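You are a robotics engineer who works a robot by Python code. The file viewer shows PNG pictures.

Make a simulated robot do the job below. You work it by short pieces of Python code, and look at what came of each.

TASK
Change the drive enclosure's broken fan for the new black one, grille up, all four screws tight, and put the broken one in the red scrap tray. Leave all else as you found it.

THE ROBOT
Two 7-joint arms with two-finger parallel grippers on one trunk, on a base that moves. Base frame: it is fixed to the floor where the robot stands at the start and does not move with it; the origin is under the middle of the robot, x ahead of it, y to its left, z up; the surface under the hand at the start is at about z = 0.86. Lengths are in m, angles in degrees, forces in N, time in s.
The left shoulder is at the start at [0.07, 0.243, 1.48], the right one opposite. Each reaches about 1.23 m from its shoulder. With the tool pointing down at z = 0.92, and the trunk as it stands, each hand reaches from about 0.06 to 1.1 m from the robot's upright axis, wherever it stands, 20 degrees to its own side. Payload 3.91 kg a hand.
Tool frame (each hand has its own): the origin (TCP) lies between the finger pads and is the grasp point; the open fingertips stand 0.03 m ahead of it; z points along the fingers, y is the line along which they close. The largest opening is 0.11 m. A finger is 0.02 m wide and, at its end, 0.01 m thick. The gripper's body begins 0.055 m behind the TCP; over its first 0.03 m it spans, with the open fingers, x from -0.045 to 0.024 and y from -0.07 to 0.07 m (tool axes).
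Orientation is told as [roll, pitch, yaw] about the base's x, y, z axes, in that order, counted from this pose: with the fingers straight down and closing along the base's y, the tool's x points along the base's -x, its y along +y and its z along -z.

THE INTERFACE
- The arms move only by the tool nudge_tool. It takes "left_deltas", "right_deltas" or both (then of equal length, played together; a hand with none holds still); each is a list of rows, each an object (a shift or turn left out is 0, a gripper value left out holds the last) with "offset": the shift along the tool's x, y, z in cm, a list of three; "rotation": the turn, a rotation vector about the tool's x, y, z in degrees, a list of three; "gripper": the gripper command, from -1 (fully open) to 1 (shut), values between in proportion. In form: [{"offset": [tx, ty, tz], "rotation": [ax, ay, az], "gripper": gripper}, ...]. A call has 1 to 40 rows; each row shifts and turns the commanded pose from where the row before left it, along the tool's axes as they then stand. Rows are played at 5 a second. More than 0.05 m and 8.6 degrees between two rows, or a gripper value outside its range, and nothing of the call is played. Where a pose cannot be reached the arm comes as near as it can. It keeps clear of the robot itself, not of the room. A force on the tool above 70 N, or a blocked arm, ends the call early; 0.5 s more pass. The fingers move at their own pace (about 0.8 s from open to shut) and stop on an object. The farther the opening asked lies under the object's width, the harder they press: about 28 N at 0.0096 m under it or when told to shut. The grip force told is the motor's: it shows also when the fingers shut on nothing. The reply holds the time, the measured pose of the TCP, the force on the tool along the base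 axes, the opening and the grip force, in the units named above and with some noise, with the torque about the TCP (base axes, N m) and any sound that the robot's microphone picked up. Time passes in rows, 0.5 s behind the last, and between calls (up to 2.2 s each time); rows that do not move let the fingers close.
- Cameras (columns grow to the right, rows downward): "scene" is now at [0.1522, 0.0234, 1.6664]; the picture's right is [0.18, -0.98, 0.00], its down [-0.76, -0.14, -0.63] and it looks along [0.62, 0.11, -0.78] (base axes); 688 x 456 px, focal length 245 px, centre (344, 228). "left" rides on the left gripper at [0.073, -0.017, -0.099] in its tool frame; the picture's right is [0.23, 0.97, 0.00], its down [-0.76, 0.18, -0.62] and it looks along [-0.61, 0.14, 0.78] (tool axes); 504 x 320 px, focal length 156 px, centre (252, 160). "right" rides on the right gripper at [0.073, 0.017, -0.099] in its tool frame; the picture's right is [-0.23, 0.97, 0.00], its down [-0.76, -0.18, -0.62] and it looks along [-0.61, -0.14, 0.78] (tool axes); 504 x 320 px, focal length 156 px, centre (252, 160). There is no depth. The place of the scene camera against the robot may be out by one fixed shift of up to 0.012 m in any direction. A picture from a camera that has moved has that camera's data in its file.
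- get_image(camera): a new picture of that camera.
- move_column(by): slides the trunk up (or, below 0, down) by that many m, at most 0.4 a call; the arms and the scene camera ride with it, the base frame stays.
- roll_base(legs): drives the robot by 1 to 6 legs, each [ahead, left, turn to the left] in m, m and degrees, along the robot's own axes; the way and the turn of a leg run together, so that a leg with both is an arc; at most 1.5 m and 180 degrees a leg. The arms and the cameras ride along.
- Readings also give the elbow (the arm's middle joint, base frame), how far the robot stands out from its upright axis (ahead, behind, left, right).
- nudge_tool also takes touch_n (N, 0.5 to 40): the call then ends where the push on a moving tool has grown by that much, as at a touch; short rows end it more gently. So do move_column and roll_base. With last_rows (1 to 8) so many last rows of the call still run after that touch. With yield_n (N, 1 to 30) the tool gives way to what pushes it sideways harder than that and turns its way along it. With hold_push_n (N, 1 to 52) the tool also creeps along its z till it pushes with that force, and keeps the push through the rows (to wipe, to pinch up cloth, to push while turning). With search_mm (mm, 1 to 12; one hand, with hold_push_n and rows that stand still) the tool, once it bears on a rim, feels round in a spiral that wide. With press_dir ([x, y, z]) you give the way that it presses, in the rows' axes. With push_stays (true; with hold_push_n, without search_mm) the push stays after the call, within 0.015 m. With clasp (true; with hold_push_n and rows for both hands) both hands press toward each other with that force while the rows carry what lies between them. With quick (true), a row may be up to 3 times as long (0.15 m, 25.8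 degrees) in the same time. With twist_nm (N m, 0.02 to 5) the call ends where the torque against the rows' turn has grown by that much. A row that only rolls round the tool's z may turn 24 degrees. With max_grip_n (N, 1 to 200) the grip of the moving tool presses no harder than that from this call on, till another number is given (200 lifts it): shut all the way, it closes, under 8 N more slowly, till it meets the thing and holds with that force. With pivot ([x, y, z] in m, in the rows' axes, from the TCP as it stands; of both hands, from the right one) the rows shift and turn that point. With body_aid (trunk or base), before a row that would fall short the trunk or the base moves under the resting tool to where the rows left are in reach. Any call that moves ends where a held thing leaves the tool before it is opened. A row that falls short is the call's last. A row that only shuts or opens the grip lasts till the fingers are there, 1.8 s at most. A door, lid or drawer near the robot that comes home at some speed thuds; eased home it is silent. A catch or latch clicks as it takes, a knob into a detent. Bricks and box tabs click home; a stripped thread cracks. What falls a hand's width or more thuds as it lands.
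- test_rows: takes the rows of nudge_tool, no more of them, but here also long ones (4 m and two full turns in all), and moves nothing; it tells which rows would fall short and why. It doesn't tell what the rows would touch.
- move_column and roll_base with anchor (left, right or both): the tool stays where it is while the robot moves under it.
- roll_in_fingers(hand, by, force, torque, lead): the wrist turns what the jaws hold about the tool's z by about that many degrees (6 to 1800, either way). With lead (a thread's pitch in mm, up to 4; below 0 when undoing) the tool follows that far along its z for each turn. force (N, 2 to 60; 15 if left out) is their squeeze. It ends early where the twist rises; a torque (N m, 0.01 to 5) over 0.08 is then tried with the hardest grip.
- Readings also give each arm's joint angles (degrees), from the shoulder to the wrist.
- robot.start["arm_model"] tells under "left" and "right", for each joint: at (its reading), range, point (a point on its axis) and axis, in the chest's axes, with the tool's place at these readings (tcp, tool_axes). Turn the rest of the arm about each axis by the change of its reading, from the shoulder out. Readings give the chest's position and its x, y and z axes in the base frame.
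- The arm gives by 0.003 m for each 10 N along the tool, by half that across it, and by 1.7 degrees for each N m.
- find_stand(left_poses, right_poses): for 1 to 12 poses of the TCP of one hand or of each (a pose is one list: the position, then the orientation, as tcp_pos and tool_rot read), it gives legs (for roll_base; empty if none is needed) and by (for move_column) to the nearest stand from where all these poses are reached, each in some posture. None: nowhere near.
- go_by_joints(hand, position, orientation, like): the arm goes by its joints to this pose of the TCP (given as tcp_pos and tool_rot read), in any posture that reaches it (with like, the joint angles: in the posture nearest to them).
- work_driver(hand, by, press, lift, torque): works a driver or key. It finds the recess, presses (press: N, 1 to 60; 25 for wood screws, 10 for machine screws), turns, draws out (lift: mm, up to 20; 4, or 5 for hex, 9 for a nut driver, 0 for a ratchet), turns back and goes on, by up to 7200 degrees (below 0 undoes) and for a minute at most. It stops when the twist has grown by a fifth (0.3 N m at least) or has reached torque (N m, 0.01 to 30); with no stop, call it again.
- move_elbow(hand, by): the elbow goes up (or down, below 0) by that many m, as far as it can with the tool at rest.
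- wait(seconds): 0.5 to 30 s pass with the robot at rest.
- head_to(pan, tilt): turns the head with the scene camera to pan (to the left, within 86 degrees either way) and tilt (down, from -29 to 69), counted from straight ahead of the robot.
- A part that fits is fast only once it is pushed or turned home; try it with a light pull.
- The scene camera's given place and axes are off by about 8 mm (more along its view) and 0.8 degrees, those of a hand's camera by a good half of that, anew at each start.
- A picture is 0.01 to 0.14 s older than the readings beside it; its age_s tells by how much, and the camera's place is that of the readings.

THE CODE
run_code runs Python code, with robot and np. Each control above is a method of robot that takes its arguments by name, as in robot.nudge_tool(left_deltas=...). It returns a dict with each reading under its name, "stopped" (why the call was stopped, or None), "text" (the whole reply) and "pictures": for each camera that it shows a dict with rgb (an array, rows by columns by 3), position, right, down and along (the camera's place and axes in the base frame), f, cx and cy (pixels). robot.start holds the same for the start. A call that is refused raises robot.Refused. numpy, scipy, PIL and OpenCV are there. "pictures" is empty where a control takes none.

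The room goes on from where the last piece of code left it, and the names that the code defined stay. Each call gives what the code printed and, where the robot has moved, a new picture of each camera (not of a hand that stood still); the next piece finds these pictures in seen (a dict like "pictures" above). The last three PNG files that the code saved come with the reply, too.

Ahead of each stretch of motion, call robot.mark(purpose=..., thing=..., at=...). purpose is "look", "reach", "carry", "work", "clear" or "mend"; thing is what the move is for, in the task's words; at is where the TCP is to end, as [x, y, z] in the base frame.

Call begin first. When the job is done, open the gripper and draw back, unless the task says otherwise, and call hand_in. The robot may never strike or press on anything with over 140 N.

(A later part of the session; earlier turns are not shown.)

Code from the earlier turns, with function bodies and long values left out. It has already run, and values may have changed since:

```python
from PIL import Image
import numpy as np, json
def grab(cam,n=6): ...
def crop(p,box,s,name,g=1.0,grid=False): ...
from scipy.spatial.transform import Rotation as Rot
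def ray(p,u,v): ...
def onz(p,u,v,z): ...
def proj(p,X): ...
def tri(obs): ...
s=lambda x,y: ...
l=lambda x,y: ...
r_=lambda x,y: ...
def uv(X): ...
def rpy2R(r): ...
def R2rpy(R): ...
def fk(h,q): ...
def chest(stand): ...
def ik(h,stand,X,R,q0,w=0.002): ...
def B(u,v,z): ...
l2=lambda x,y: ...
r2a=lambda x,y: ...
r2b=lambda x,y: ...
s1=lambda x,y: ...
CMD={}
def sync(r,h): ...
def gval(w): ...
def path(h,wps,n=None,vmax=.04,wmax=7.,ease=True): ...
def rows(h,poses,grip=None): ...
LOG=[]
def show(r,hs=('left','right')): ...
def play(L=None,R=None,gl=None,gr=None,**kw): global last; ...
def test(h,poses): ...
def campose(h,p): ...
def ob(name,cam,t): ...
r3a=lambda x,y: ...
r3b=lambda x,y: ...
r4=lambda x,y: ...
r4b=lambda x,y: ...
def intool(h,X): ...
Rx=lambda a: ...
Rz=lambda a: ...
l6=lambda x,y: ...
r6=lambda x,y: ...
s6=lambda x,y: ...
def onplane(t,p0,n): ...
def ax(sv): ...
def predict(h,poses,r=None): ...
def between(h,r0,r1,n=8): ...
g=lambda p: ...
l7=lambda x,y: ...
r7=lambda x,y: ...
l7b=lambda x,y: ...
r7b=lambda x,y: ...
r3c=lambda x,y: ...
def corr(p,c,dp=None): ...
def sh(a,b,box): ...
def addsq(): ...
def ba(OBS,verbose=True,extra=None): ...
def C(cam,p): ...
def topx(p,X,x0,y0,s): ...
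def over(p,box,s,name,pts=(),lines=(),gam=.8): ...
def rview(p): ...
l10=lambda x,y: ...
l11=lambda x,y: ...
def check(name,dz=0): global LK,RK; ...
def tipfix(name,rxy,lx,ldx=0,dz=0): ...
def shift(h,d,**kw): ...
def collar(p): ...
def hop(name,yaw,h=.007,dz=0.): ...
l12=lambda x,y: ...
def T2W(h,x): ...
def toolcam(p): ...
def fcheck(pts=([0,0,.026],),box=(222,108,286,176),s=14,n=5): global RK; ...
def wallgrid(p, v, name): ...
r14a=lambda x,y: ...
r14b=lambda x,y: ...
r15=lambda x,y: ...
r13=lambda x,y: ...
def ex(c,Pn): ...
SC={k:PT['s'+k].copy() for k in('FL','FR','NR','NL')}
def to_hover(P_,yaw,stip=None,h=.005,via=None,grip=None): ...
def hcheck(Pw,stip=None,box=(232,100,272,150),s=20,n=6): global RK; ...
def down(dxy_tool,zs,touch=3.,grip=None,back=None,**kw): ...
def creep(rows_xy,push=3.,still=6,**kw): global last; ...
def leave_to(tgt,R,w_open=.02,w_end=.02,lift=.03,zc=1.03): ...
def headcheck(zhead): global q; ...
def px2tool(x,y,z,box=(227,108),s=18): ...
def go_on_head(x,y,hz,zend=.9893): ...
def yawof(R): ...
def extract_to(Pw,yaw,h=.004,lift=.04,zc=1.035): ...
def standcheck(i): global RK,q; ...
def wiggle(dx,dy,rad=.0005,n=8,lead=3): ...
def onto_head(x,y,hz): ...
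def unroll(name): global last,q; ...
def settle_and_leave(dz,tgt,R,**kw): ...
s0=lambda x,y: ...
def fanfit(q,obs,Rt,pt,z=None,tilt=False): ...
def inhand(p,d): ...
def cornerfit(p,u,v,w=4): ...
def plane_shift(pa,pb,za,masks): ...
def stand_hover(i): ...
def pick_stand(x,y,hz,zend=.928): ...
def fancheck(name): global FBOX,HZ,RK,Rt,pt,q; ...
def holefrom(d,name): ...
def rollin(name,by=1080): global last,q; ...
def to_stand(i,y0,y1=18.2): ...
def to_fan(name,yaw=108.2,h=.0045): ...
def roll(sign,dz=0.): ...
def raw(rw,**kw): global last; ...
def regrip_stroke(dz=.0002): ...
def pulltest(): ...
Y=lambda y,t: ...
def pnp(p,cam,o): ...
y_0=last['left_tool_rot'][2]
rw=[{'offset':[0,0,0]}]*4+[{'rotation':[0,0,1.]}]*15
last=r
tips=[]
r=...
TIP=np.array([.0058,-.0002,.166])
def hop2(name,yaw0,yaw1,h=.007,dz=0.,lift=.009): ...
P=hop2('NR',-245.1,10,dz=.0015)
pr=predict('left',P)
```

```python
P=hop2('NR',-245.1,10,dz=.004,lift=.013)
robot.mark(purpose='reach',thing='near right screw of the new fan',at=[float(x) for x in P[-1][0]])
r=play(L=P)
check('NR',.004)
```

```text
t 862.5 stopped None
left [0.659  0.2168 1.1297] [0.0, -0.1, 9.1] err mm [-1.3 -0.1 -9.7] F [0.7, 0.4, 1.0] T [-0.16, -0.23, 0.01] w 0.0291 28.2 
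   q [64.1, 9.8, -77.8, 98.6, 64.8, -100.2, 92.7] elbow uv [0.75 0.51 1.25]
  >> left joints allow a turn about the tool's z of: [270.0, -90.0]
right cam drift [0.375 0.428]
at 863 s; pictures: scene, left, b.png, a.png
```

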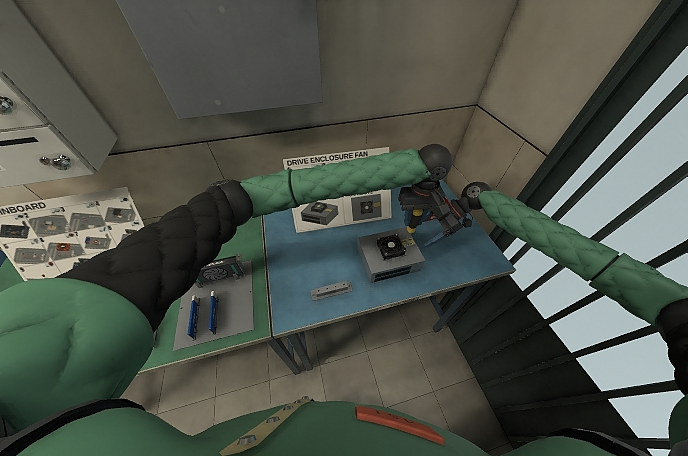

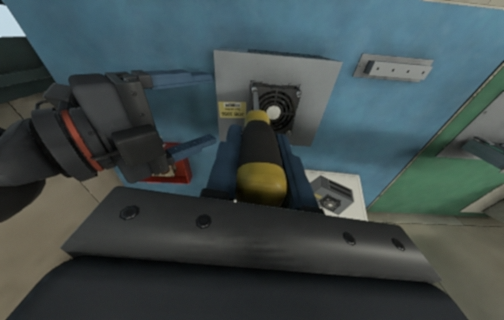

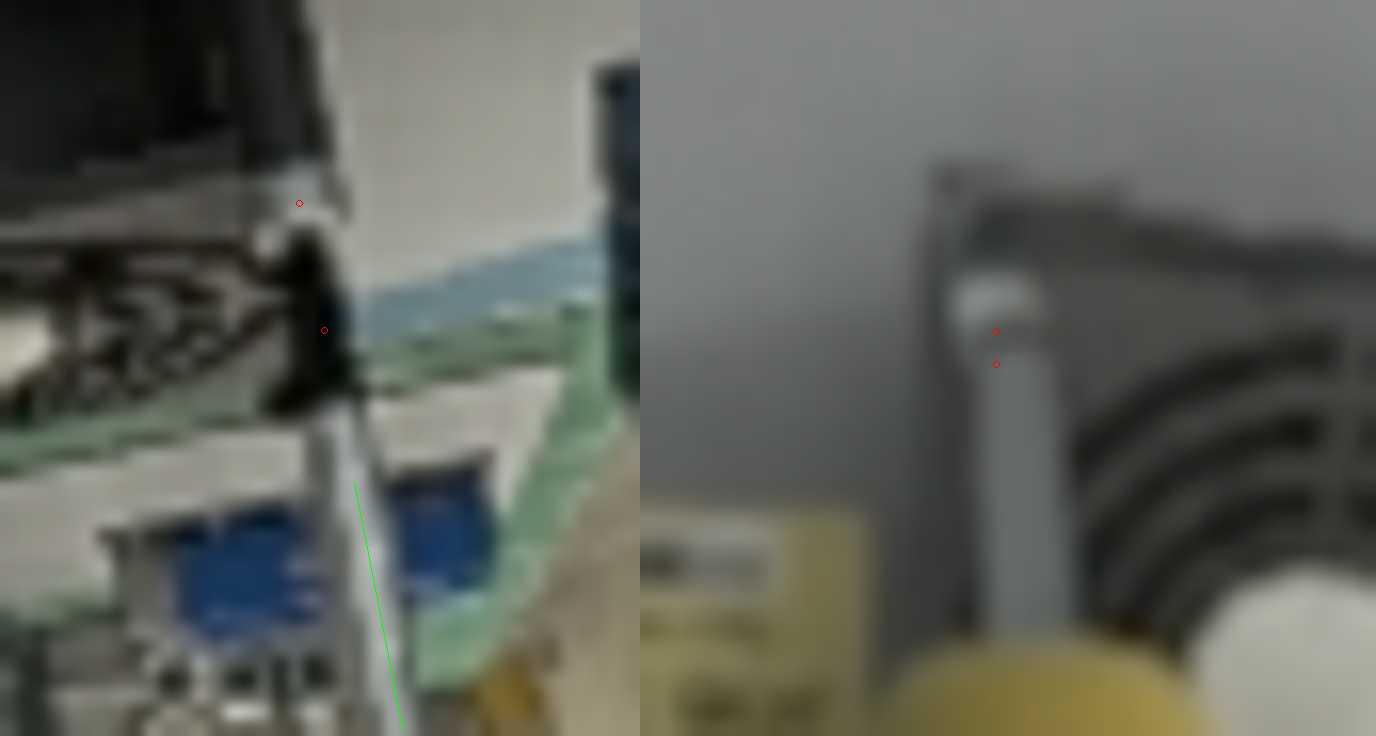

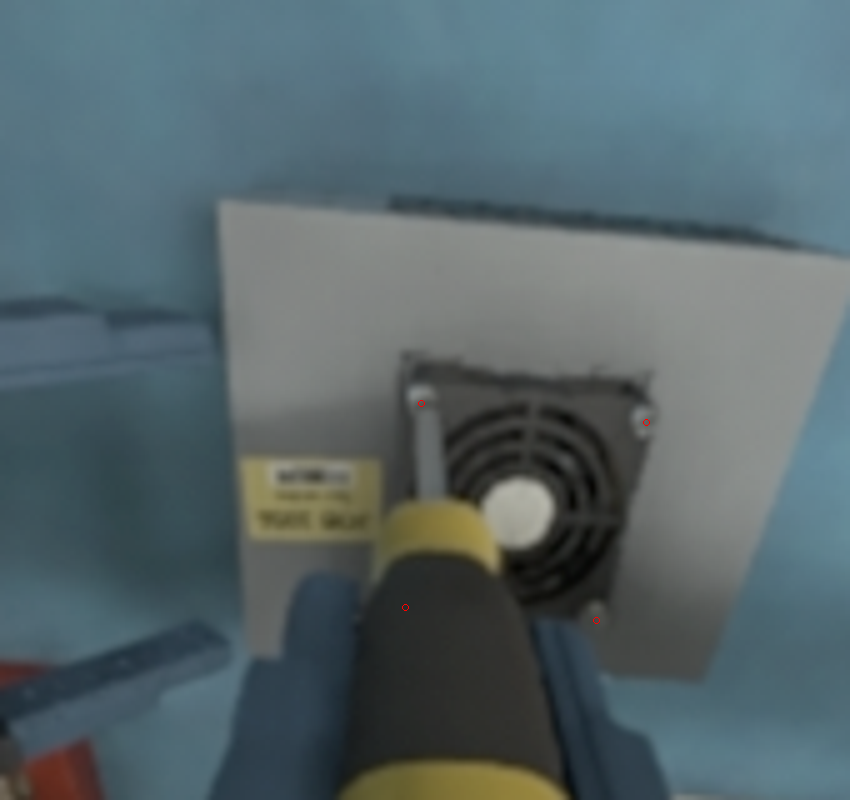

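```python
for r_ in LOG[-14:]:
    if 'left_tcp_pos' in r_: print(r_.get('t'),r_['left_tcp_pos'],r_['left_tool_rot'],r_['left_ft_force'],r_['left_torque'],r_['stopped'])
print([k for k in LK.keys()])
print(collar(LK))
crop_=LK['fl'][72:112,240:272]
Image.fromarray(np.clip(crop_*1.5,0,255).astype(np.uint8)).resize((32*24,40*24),Image.BICUBIC).save('a.png')
np.set_printoptions(linewidth=200)
print(LK['fl'][84:112,249:262].mean(-1).round(0).astype(int))
```

```text
749.0 [0.6216, 0.6778, 1.1596] [0.0, 0.1, 9.9] [-0.3, 0.9, -0.6] [0.02, -0.01, 0.01] None
755.5 [0.6214, 0.6774, 1.1598] [0.0, 0.0, 9.9] [0.2, 0.1, -0.7] [0.01, 0.0, -0.01] None
757.1 [0.6214, 0.6776, 1.1598] [0.0, 0.0, 9.9] [0.1, 0.5, -1.0] [-0.03, -0.03, 0.0] None
760.3 [0.6203, 0.6784, 1.159] [0.0, 0.0, 9.9] [0.4, 0.6, -0.4] [-0.01, 0.02, 0.01] None
771.2 [0.6204, 0.6785, 1.1589] [0.0, 0.0, 9.9] [0.3, -0.6, -1.1] [-0.02, 0.01, -0.01] None
781.9 [0.6205, 0.6781, 1.1589] [0.0, 0.0, 9.9] [0.3, -1.0, -0.4] [0.01, 0.0, 0.05] None
789.5 [0.7069, 0.3068, 1.1369] [0.1, 0.0, 9.9] [0.4, -0.5, -0.5] [-0.01, 0.02, 0.03] None
790.0 [0.7079, 0.3054, 1.1352] [0.1, 0.0, 9.9] [-0.5, 0.0, -0.3] [-0.01, -0.01, 0.01] None
837.0 [0.7013, 0.3047, 1.1273] [-0.5, -2.8, 170.2] [-0.5, 0.5, -1.2] [0.01, 0.03, -0.02] the twist has grown
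844.9 [0.7006, 0.3067, 1.1263] [0.9, -2.2, 134.7] [-0.4, 0.0, 15.2] [0.05, -0.03, 0.38] None
846.4 [0.7035, 0.3067, 1.1269] [1.2, -2.2, 130.5] [-0.2, 2.3, 15.5] [0.1, 0.04, 0.24] None
847.5 [0.7026, 0.3065, 1.1266] [1.1, -2.6, 129.2] [-0.2, 0.3, -1.7] [0.02, -0.02, 0.01] stopped in row 3 (left hand): the torque grew by the amount asked; the commanded pose is now the measured one
854.3 [0.704, 0.3072, 1.1266] [1.6, -1.7, 114.9] [-0.1, -1.1, 17.0] [-0.02, -0.02, 0.4] None
862.5 [0.659, 0.2168, 1.1297] [0.0, -0.1, 9.1] [0.7, 0.4, 1.0] [-0.16, -0.23, 0.01] None
['position', 'right', 'down', 'along', 'f', 'cx', 'cy', 'age_s', 'rgb', 'fl']
(110.46, 258.22)
[[ 76  61  59  48  36  35  38  41  43  44  42  42  41]
 [ 69  55  56  45  38  39  40  42  43  43  43  43  41]
 [ 66  52  54  54  54  55  53  48  46  46  46  45  44]
 [ 63  50  62  81  90  88  83  66  53  52  54  54  53]
 [ 60  48  74 108 114 107 100  81  61  55  56  56  55]
 [ 59  46  74 106 102  91  83  78  63  54  54  54  54]
 [ 57  44  61  83  76  66  61  61  56  51  52  53  52]
 [ 55  43  51  68  63  63  65  62  54  51  51  52  52]
 [ 53  42  46  60  68  76  80  75  63  52  50  50  52]
 [ 52  44  41  51  69  82  84  80  68  51  48  50  50]
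 [ 50  45  40  46  67  81  84  80  69  50  45  49  46]
 [ 49  44  39  45  67  82  83  81  72  54  43  40  32]
 [ 47  43  39  46  67  82  84  82  73  53  35  27  20]
 [ 46  42  39  46  67  82  83  81  74  49  25  18  18]
 [ 46  41  38  46  67  83  84  82  74  47  20  18  27]
 [ 45  40  38  47  67  82  84  83  75  50  24  28  38]
 [ 44  40  38  45  66  82  84  83  76  52  32  38  40]
 [ 43  40  38  43  62  82  84  82  76  56  41  38  31]
 [ 42  40  38  40  60  80  84  83  78  62  44  30  20]
 [ 41  38  38  40  59  81  85  83  79  63  38  21  17]
 [ 39  38  37  38  59  81  84  83  79  64  36  18  21]
 [ 39  38  38  37  55  79  84  82  80  65  37  20  27]
 [ 39  39  35  33  52  78  83  81  79  67  39  24  32]
 [ 40  39  32  29  51  77  81  78  76  66  39  25  30]
 [ 39  38  30  25  49  74  79  76  75  65  41  26  22]
 [ 38  39  38  34  54  75  80  79  79  74  58  46  31]
 [ 46  51  58  60  67  79  83  85  87  88  83  76  66]
 [ 61  67  74  75  76  80  82  85  87  89  90  92  93]]
at 863 s; pictures: a.png
```

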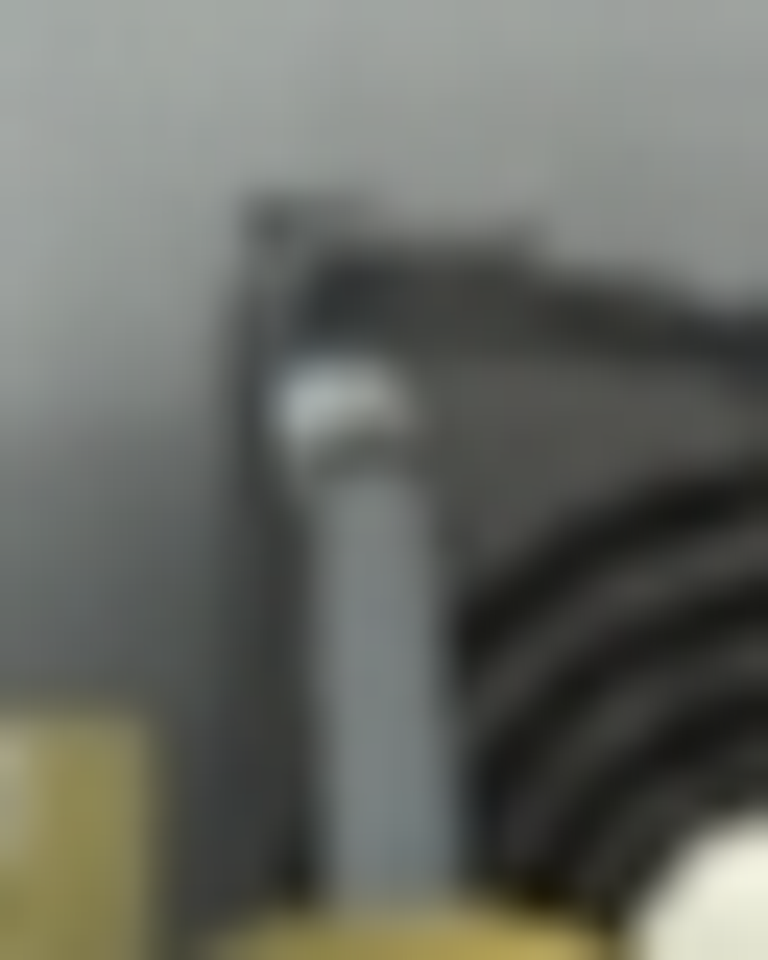

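```python
sync(last,'left')
p,R=CMD['left']
robot.mark(purpose='reach',thing='near right screw of the new fan',at=[float(x) for x in p+[.0008,-.0012,.0055]])
r=play(L=[(p+[.0002,-.0003,.0035],R),(p+[.0008,-.0012,.0055],R)])
check('NR',0)
```

```text
t 863.2 stopped None
left [0.6588 0.2171 1.1343] [0.5, 0.2, 9.1] err mm [-1.   1.5 -0.9] F [-0.5, 0.5, -1.2] T [-0.04, 0.03, 0.0] w 0.0291 28.3 
   q [64.4, 9.5, -77.5, 98.3, 65.5, -100.9, 92.7] elbow uv [0.75 0.5  1.26]
  >> left joints allow a turn about the tool's z of: [270.0, -90.0]
right cam drift [0.368 0.311]
at 863 s; pictures: scene, left, b.png, a.png
```

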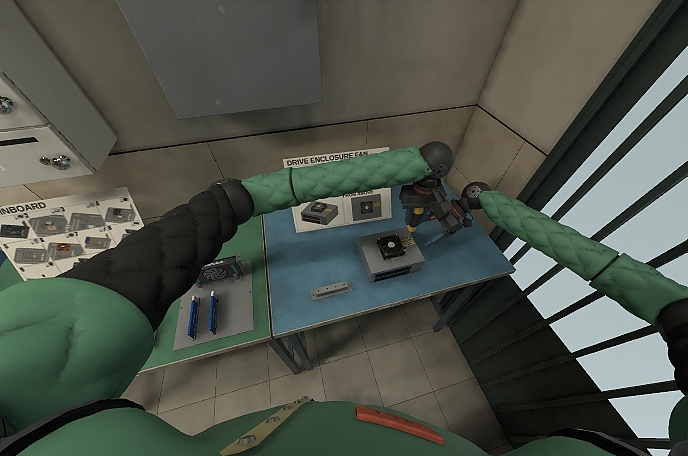

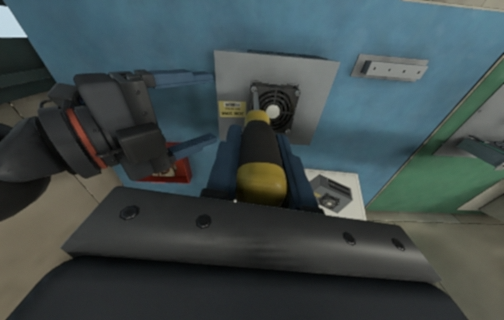

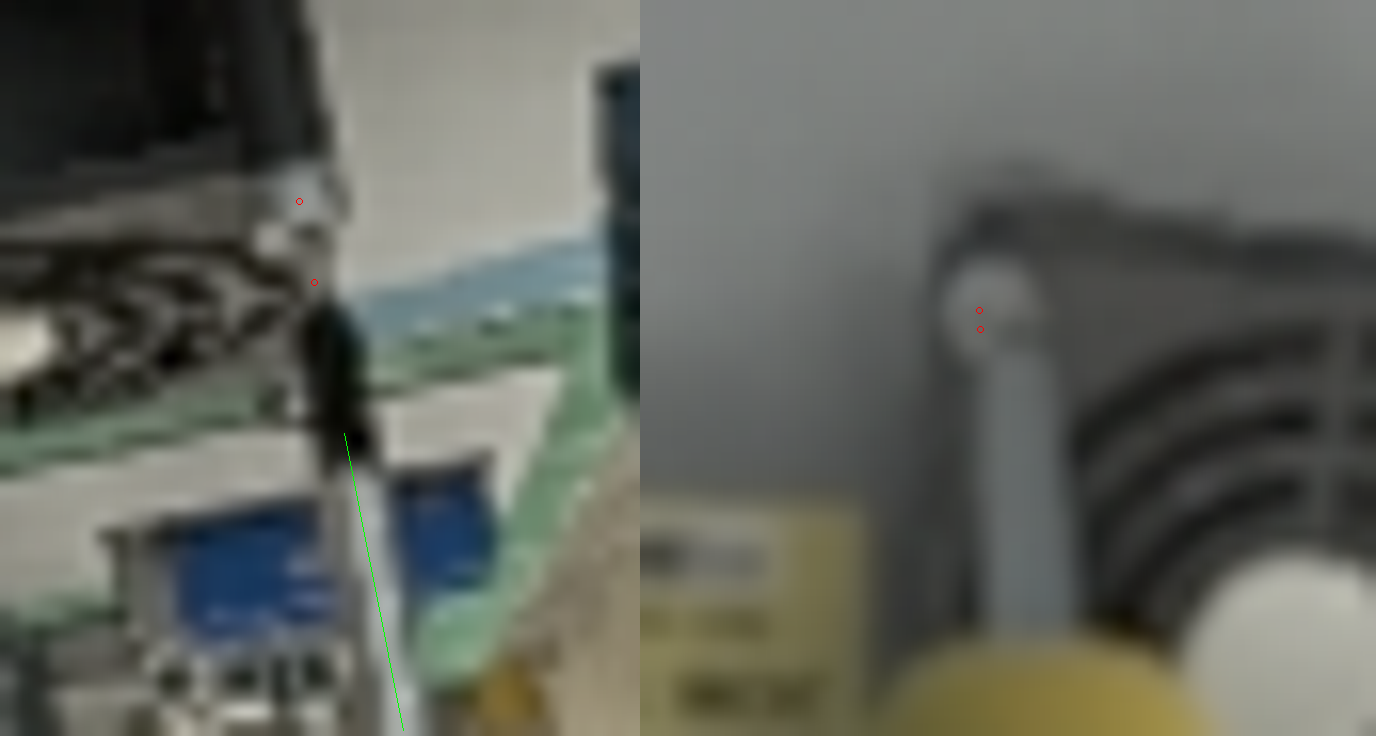

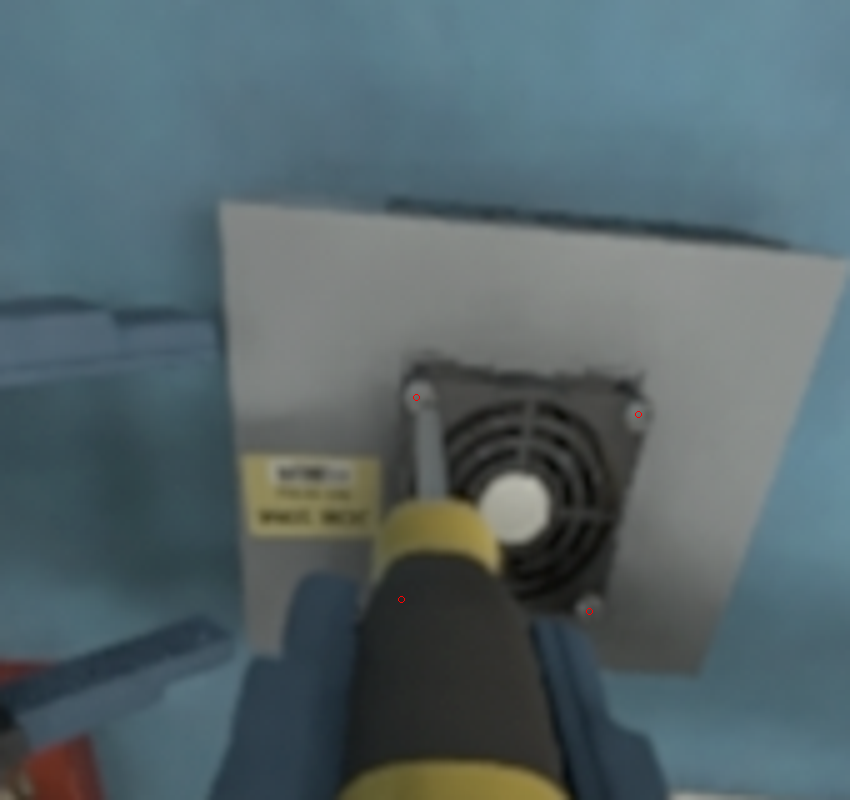

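```python
p,R=CMD['left']
r=play(L=[(p+[.0004,-.002,.0005],R)])
robot.mark(purpose='work',thing='near right screw of the new fan',at=[0.659,0.215,1.127])
r=robot.work_driver(hand='left',by=1440,press=14,lift=4,torque=0.48)
last=r;LOG.append(r);show(r,['left']);sync(r,'left')
check('NR',0)
```

```text
t 863.8 stopped None
left [0.66   0.2138 1.1351] [0.5, 0.2, 9.2] err mm [-0.2  0.2 -0.6] F [-0.1, 0.3, 0.0] T [-0.01, 0.02, -0.01] w 0.0291 28.4 
   q [64.4, 9.2, -77.5, 98.0, 65.4, -100.9, 92.7] elbow uv [0.75 0.5  1.25]
  >> left joints allow a turn about the tool's z of: [270.0, -90.0]
t 911.2 stopped the twist has grown
left [0.6556 0.215  1.1261] [-0.4, -2.0, 179.8] err mm [-4.6  1.4 -9.6] F [0.1, -0.1, -0.4] T [-0.02, 0.0, -0.01] w 0.0295 28.2 
   q [78.6, 10.3, -94.4, 97.6, 79.5, -85.6, -92.1] elbow uv [0.79 0.5  1.37]
  >> turned: 710.0
  >> stopped: the twist has grown
right cam drift [1.012 0.535]
at 911 s; pictures: scene, left, b.png, a.png
```

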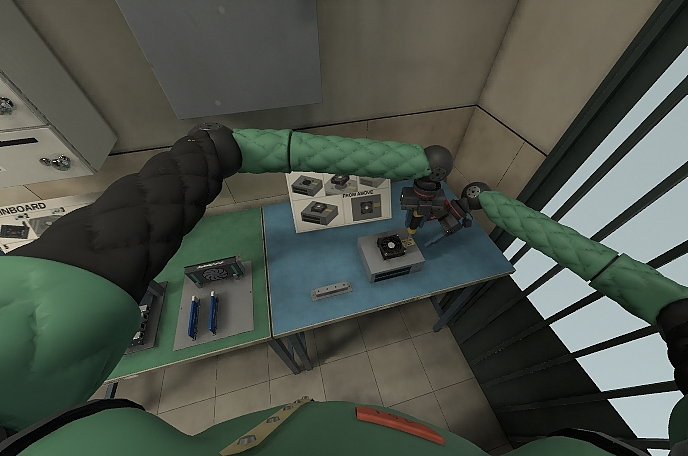

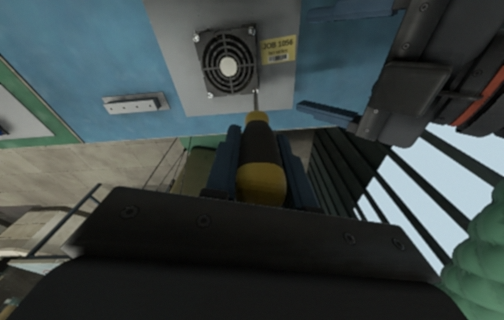

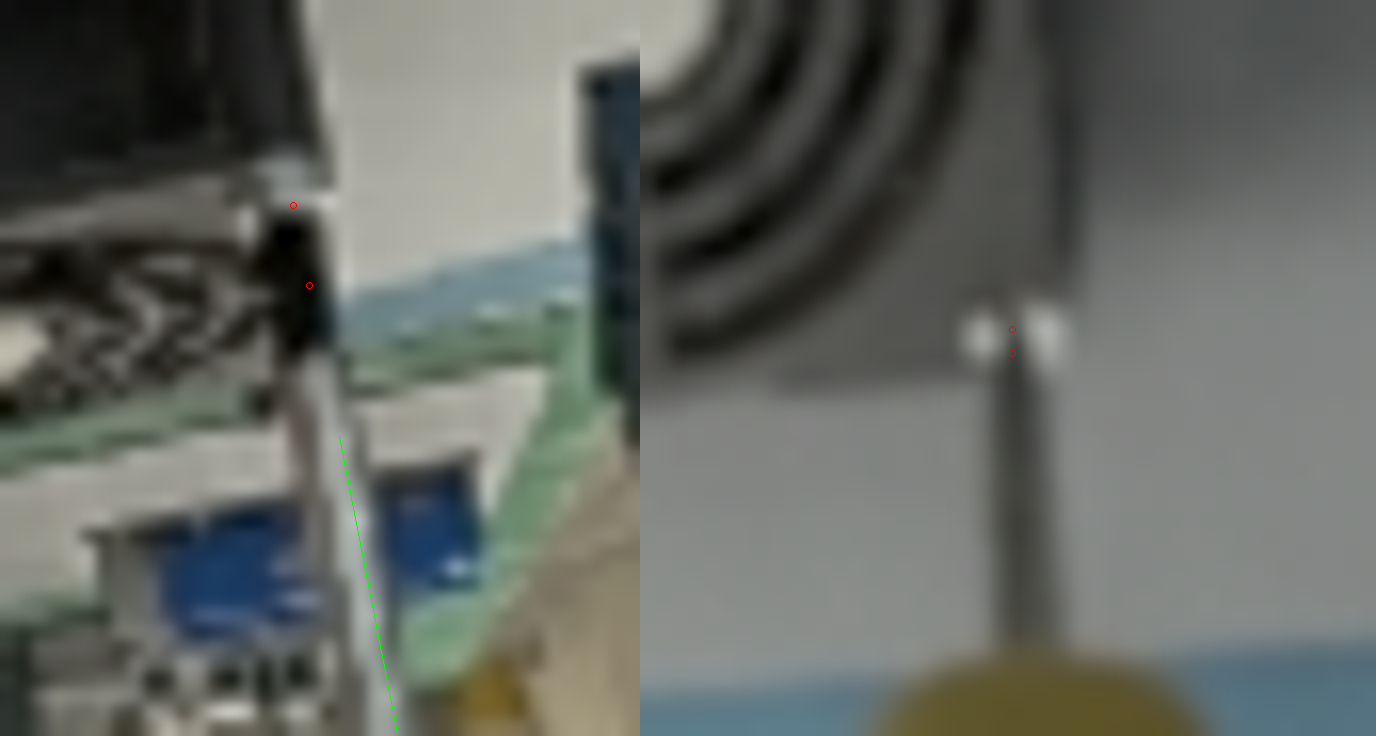

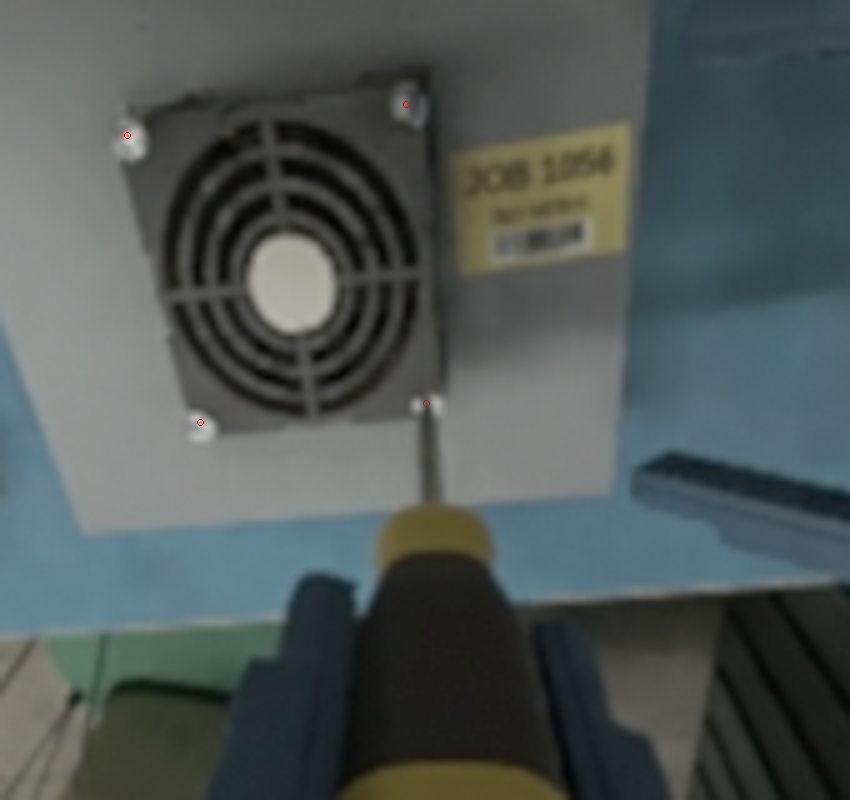

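```python
std=('t:','left_','right_','trunk travel','robot x','stands out','chest ','head pan','left joints','right joints')
for i,r_ in enumerate(LOG):
    ex=[ln for ln in r_['text'].split('\n') if not ln.startswith(std)]
    T=r_.get('left_torque');T2=r_.get('right_torque')
    if ex or (T and abs(T[2])>.1) or (T2 and abs(T2[2])>.1): print(i,r_.get('t'),'L',r_.get('left_tool_rot'),T,r_.get('left_grip_width'),'R',T2,ex)
print(collar(LK))
```

```text
7 95.9 L [-0.2, -0.8, 59.1] [0.04, 0.0, -0.01] 0.029 R [0.03, 0.02, 0.0] ['turned: -1058.0']
10 156.4 L [0.9, -1.2, 78.7] [-0.03, 0.0, 0.01] 0.029 R [0.0, -0.02, -0.01] ['turned: -704.0']
12 213.1 L [0.2, -1.6, 44.3] [-0.05, 0.09, 0.02] 0.029 R [-0.01, 0.02, -0.02] ['turned: -759.0']
14 269.7 L [0.4, -2.4, 58.4] [-0.02, 0.01, -0.03] 0.029 R [-0.04, 0.0, 0.03] ['turned: -645.0']
16 276.7 L [0.0, 0.1, 9.9] [0.02, 0.01, 0.01] 0.029 R [-0.01, 0.01, 0.01] ['a touch in row 12; it went on from row 14']
17 332.5 L [0.0, 0.1, 9.9] [-0.01, 0.03, 0.0] 0.029 R [0.01, -0.03, 0.02] ['fingers rolled: -840.0', 'strokes: 6', 'stopped: it has come off its thread and is still held']
21 342.0 L [0.0, 0.1, 9.9] [-0.01, -0.03, -0.03] 0.029 R [0.01, 0.03, 0.02] ["stopped in row 5 (right hand): the force on the tool changed by as much as was asked; the commanded pose now lies on the row's line, as far along as the tool got"]
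23 346.0 L [0.0, 0.1, 9.9] [-0.04, -0.01, -0.01] 0.029 R [0.0, -0.01, 0.03] ["stopped in row 5 (right hand): the force on the tool changed by as much as was asked; the commanded pose now lies on the row's line, as far along as the tool got"]
26 353.1 L [0.0, 0.1, 9.9] [0.01, 0.01, 0.0] 0.029 R [0.01, 0.03, 0.03] ['a touch in row 3; it went on from row 8']
27 408.1 L [0.0, 0.1, 9.9] [-0.01, 0.04, 0.0] 0.029 R [-0.02, 0.01, 0.0] ['fingers rolled: -910.0', 'strokes: 6', 'stopped: it has come off its thread and is still held']
34 430.0 L [0.0, 0.1, 9.9] [-0.03, -0.02, 0.04] 0.029 R [-0.03, 0.03, 0.01] ['a touch in row 10; it went on from row 13']
35 495.9 L [0.0, 0.1, 9.9] [-0.01, 0.0, 0.0] 0.029 R [-0.02, 0.02, 0.03] ['fingers rolled: -1020.0', 'strokes: 7', 'stopped: it has come off its thread and is still held']
39 510.1 L [0.0, 0.1, 9.9] [0.0, -0.04, 0.02] 0.029 R [0.0, 0.01, -0.01] ['a touch in row 7; it went on from row 13']
40 541.1 L [0.0, 0.1, 9.9] [0.03, -0.03, -0.02] 0.029 R [-0.02, -0.02, 0.0] ['fingers rolled: -470.0', 'strokes: 4', 'stopped: it has come off its thread and is still held']
47 563.6 L [0.0, 0.1, 9.9] [-0.02, -0.01, -0.03] 0.029 R [-0.03, 0.02, 0.02] ["stopped in row 9 (right hand): the force on the tool changed by as much as was asked; the commanded pose now lies on the row's line, as far along as the tool got"]
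52 576.6 L [0.0, 0.1, 9.9] [-0.01, 0.01, 0.02] 0.029 R [0.04, 0.02, 0.03] ["stopped in row 10 (right hand): the force on the tool changed by as much as was asked; the commanded pose now lies on the row's line, as far along as the tool got"]
59 654.7 L [0.0, 0.0, 9.9] [-0.01, -0.02, -0.02] 0.029 R [-0.01, 0.02, -0.01] ['fingers rolled: 630.0', 'strokes: 9']
86 837.0 L [-0.5, -2.8, 170.2] [0.01, 0.03, -0.02] 0.029 R [-0.03, -0.02, -0.02] ['turned: 686.0', 'stopped: the twist has grown']
87 844.9 L [0.9, -2.2, 134.7] [0.05, -0.03, 0.38] 0.029 R [0.01, 0.01, -0.01] []
88 846.4 L [1.2, -2.2, 130.5] [0.1, 0.04, 0.24] 0.029 R [0.0, -0.01, 0.02] []
89 847.5 L [1.1, -2.6, 129.2] [0.02, -0.02, 0.01] 0.029 R [0.05, -0.01, -0.02] ['stopped in row 3 (left hand): the torque grew by the amount asked; the commanded pose is now the measured one']
90 854.3 L [1.6, -1.7, 114.9] [-0.02, -0.02, 0.4] 0.0291 R [0.01, 0.0, -0.03] []
94 911.2 L [-0.4, -2.0, 179.8] [-0.02, 0.0, -0.01] 0.0295 R [-0.03, -0.02, 0.05] ['turned: 710.0', 'stopped: the twist has grown']
(111.6, 257.05)
at 911 s; pictures: none, as the robot has not moved
```

```python
def snug(deg=48,step=4.,tw=.46,push=16):
    global last
    ax=TIP/np.linalg.norm(TIP)
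    rs=[{'offset':[0,0,0]}]*2+[{'rotation':[float(x) for x in ax*step]}]*int(deg/step)+[{'offset':[0,0,0]}]*2
    r=robot.nudge_tool(left_deltas=rs,hold_push_n=push,twist_nm=tw)
    last=r;LOG.append(r);show(r,['left']);sync(r,'left');return r
robot.mark(purpose='work',thing='near right screw of the new fan',at=[0.6556,0.215,1.126])
r=snug()
LK=grab('left',4);print(collar(LK))
```

```text
t 912.5 stopped stopped in row 5 (left hand): the torque grew by the amount asked; the commanded pose is now the measured one
left [0.6552 0.2141 1.1259] [-0.6, -1.7, 177.3] err mm [-0.4 -0.9 -0.2] F [-0.7, 0.7, -0.9] T [0.1, 0.09, 0.01] w 0.0299 28.1 
   q [78.6, 10.2, -94.4, 97.7, 79.1, -85.7, -94.4] elbow uv [0.79 0.49 1.37]
  >> left joints allow a turn about the tool's z of: [70.0, -280.0]
  >> stopped in row 5 (left hand): the torque grew by the amount asked; the commanded pose is now the measured one
(111.72, 257.02)
at 913 s; pictures: scene
```

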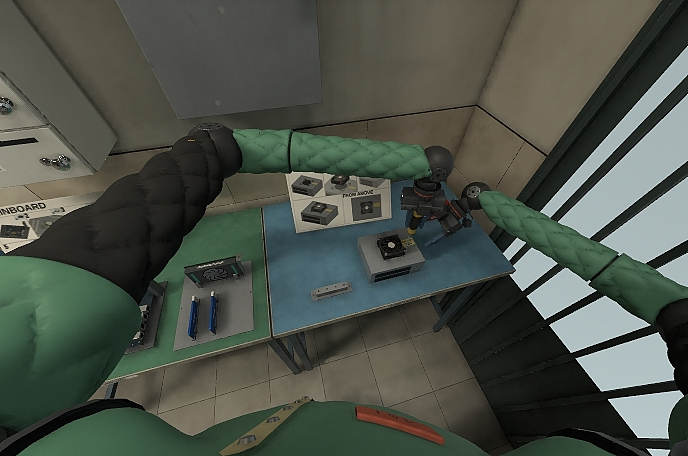

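```python
TIP=np.array([.0058,.0012,.1655])
P=hop2('FR',-182.7,10,dz=.001,lift=.010)
pr=predict('left',P)
print(len(P),pr[-1][0].round(0),pr[-1][1].round(2))
robot.mark(purpose='reach',thing='far right screw of the new fan',at=[float(x) for x in P[-1][0]])
r=play(L=P)
check('FR',.001)
```

```text
28 [ 68.  11. -80.  90.  69. -95.  86.] [0.76 0.5  1.29]
t 918.5 stopped None
left [0.7282 0.2377 1.1368] [-0.1, 0.0, 9.8] err mm [-0.2 -0.   0.9] F [-0.2, -0.2, -1.4] T [0.01, -0.03, -0.01] w 0.0299 28.1 
   q [68.6, 11.0, -79.5, 91.6, 68.5, -96.0, 87.1] elbow uv [0.76 0.51 1.29]
  >> left joints allow a turn about the tool's z of: [260.0, -100.0]
right cam drift [0.354 0.274]
at 919 s; pictures: scene, left, b.png, a.png
```

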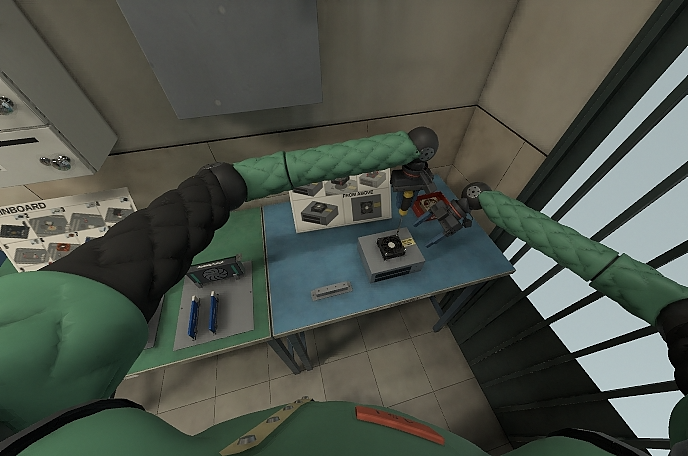

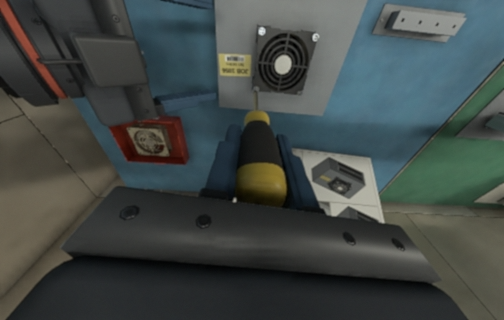

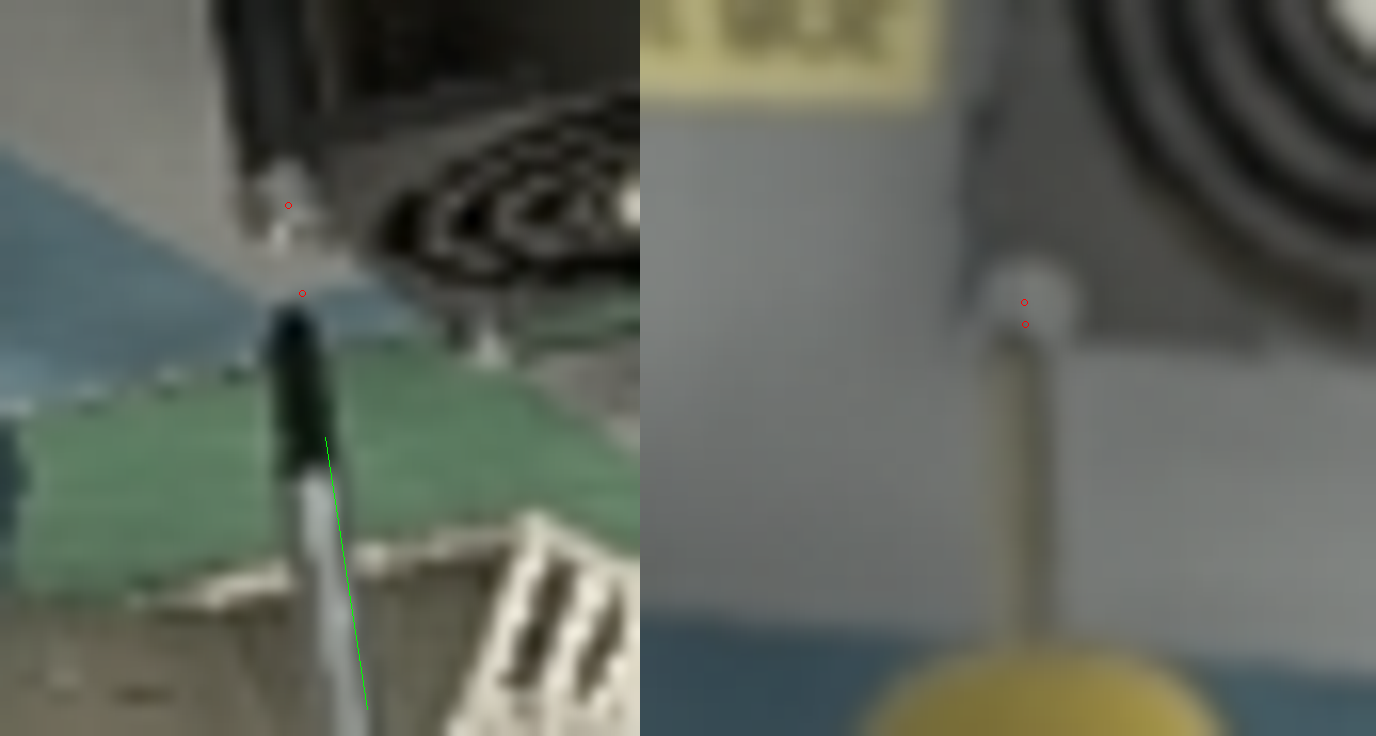

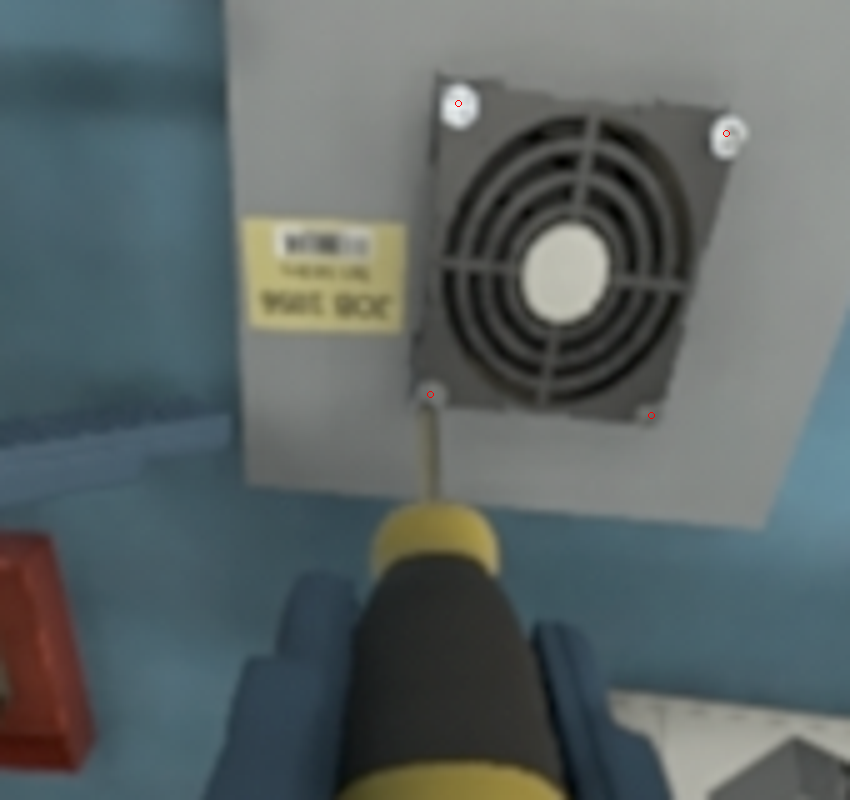

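```python
p,R=CMD['left']
r=play(L=[(p+[-.0012,.0012,-.001],R)])
robot.mark(purpose='work',thing='far right screw of the new fan',at=[0.7235,0.2379,1.126])
r=robot.work_driver(hand='left',by=1440,press=14,lift=4,torque=0.46)
last=r;LOG.append(r);show(r,['left']);sync(r,'left')
check('FR',0)
```

```text
t 919.1 stopped None
left [0.7262 0.2394 1.1347] [0.0, 0.0, 9.6] err mm [-1.   0.5 -0.2] F [-0.5, 0.1, -0.7] T [-0.01, 0.01, 0.0] w 0.0299 28.3 
   q [68.5, 11.3, -79.5, 92.0, 68.4, -96.0, 87.1] elbow uv [0.77 0.52 1.29]
  >> left joints allow a turn about the tool's z of: [260.0, -100.0]
t 980.2 stopped the twist has grown
left [0.7225 0.2383 1.1246] [-0.2, -1.6, 9.7] err mm [ -4.7  -0.6 -10.3] F [0.1, 0.3, -0.5] T [0.05, 0.07, 0.01] w 0.0291 27.9 
   q [65.9, 10.9, -77.7, 92.8, 64.2, -97.4, 86.9] elbow uv [0.75 0.51 1.27]
  >> turned: 685.0
  >> stopped: the twist has grown
right cam drift [0.885 0.845]
at 980 s; pictures: scene, left, b.png, a.png
```

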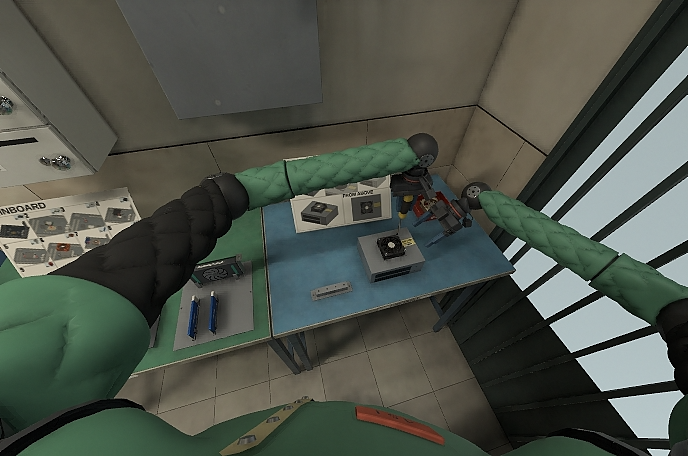

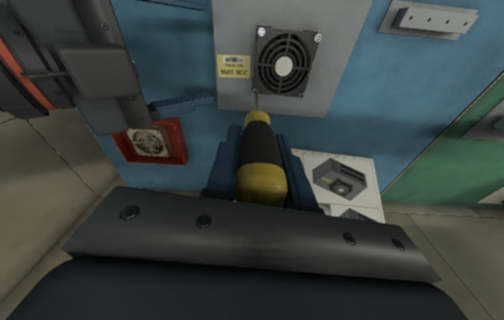

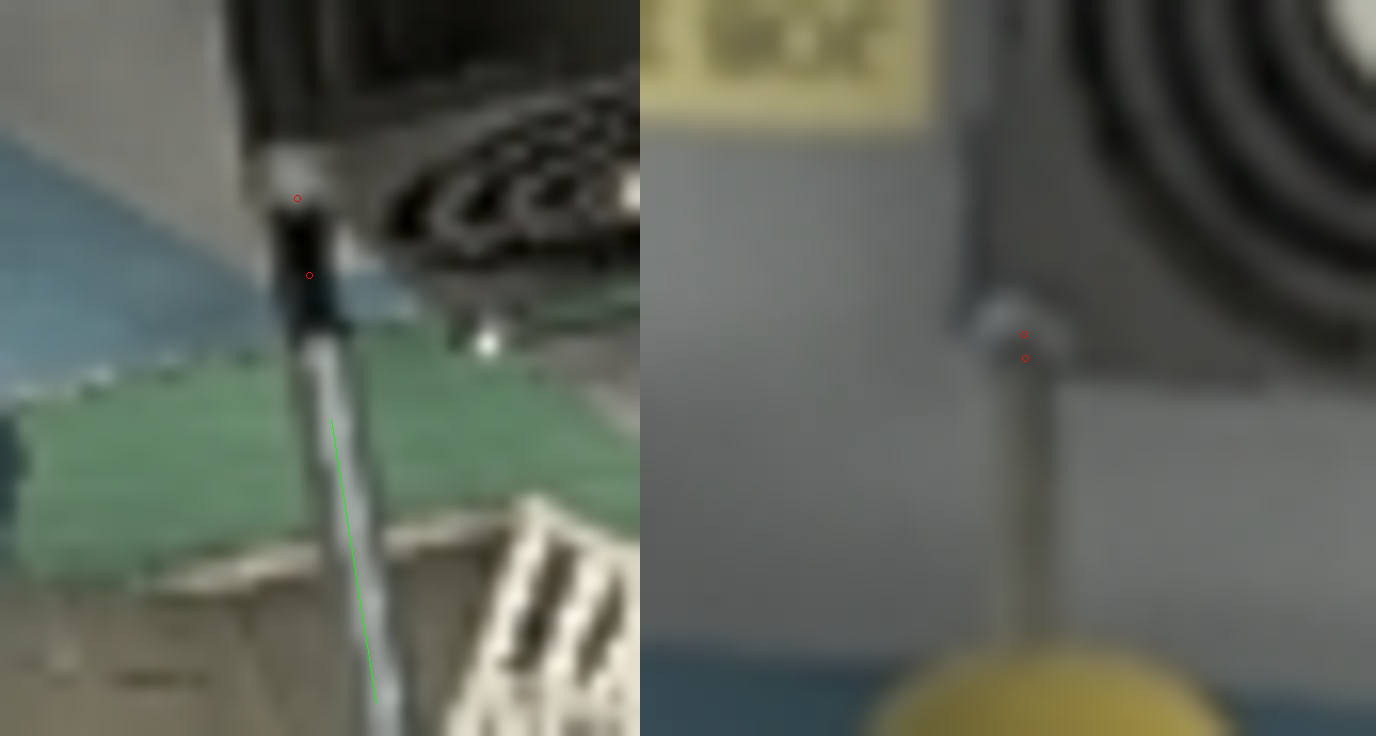

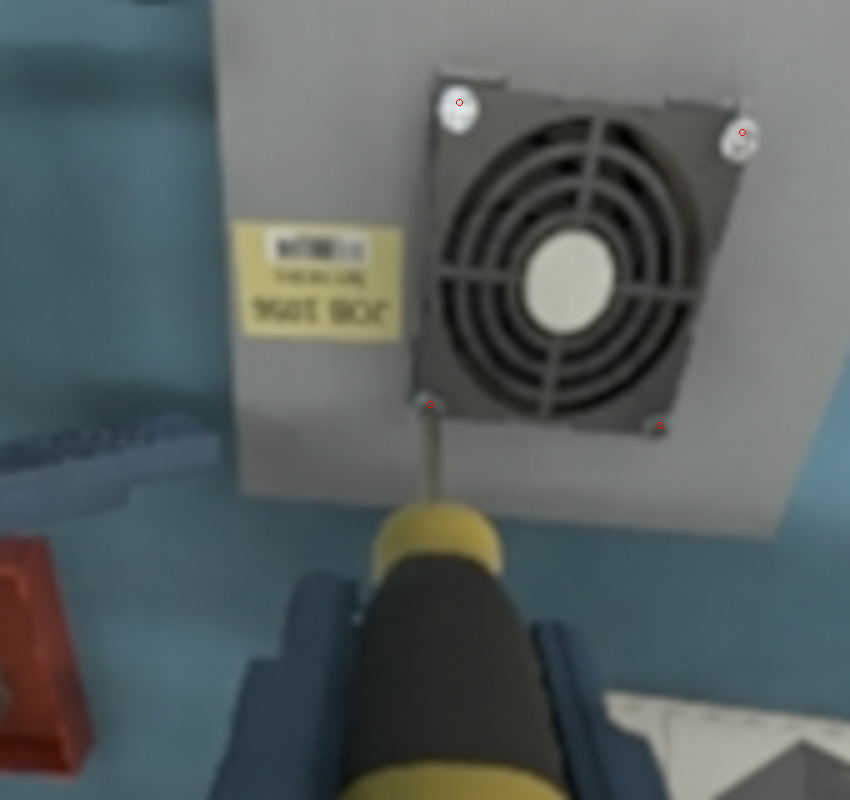

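```python
robot.mark(purpose='work',thing='far right screw of the new fan',at=[0.7225,0.2383,1.1246])
r=snug(tw=.45)
LK=grab('left',4);print(collar(LK))
```

```text
t 981.8 stopped stopped in row 6 (left hand): the torque grew by the amount asked; the commanded pose is now the measured one
left [0.7225 0.2386 1.1246] [-0.3, -1.7, 2.8] err mm [0.  0.3 0. ] F [0.0, 1.5, -0.1] T [0.07, 0.03, -0.01] w 0.0291 28.2 
   q [66.2, 11.1, -78.1, 92.9, 64.7, -96.7, 80.3] elbow uv [0.76 0.51 1.27]
  >> left joints allow a turn about the tool's z of: [250.0, -110.0]
  >> stopped in row 6 (left hand): the torque grew by the amount asked; the commanded pose is now the measured one
(111.16, 258.88)
at 982 s; pictures: scene, left
```

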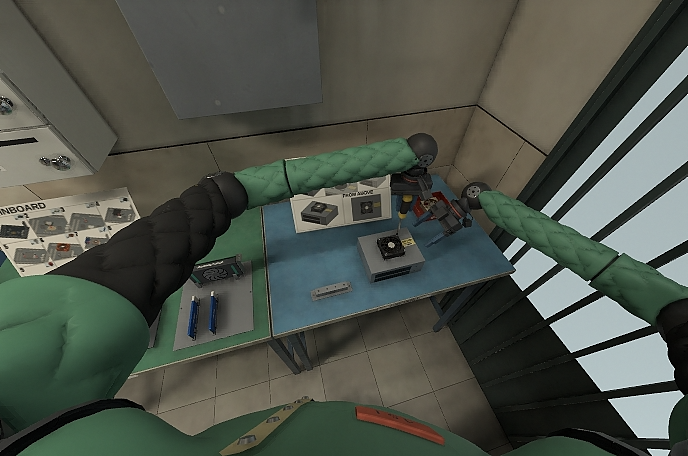

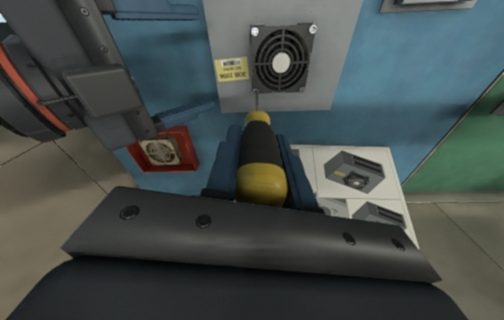

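```python
TIP=np.array([.0053,.0006,.1645])
P=hop2('NL',2.8,10,dz=.002,lift=.010)
pr=predict('left',P)
print(len(P),pr[-1][0].round(0),pr[-1][1].round(2))
robot.mark(purpose='reach',thing='near left screw of the new fan',at=[float(x) for x in P[-1][0]])
r=play(L=P)
check('NL',.002)
```

```text
13 [  63.   17.  -77.  106.   66. -100.   93.] [0.76 0.57 1.25]
t 984.7 stopped None
left [0.6371 0.2827 1.1361] [-0.2, -0.2, 9.9] err mm [-0.6 -1.2  0.1] F [-0.6, 0.7, -0.3] T [0.0, -0.01, 0.0] w 0.0291 27.8 
   q [62.9, 16.8, -76.8, 106.9, 65.4, -101.1, 94.3] elbow uv [0.76 0.57 1.25]
  >> left joints allow a turn about the tool's z of: [270.0, -80.0]
right cam drift [0.497 0.206]
at 985 s; pictures: scene, left, b.png, a.png
```

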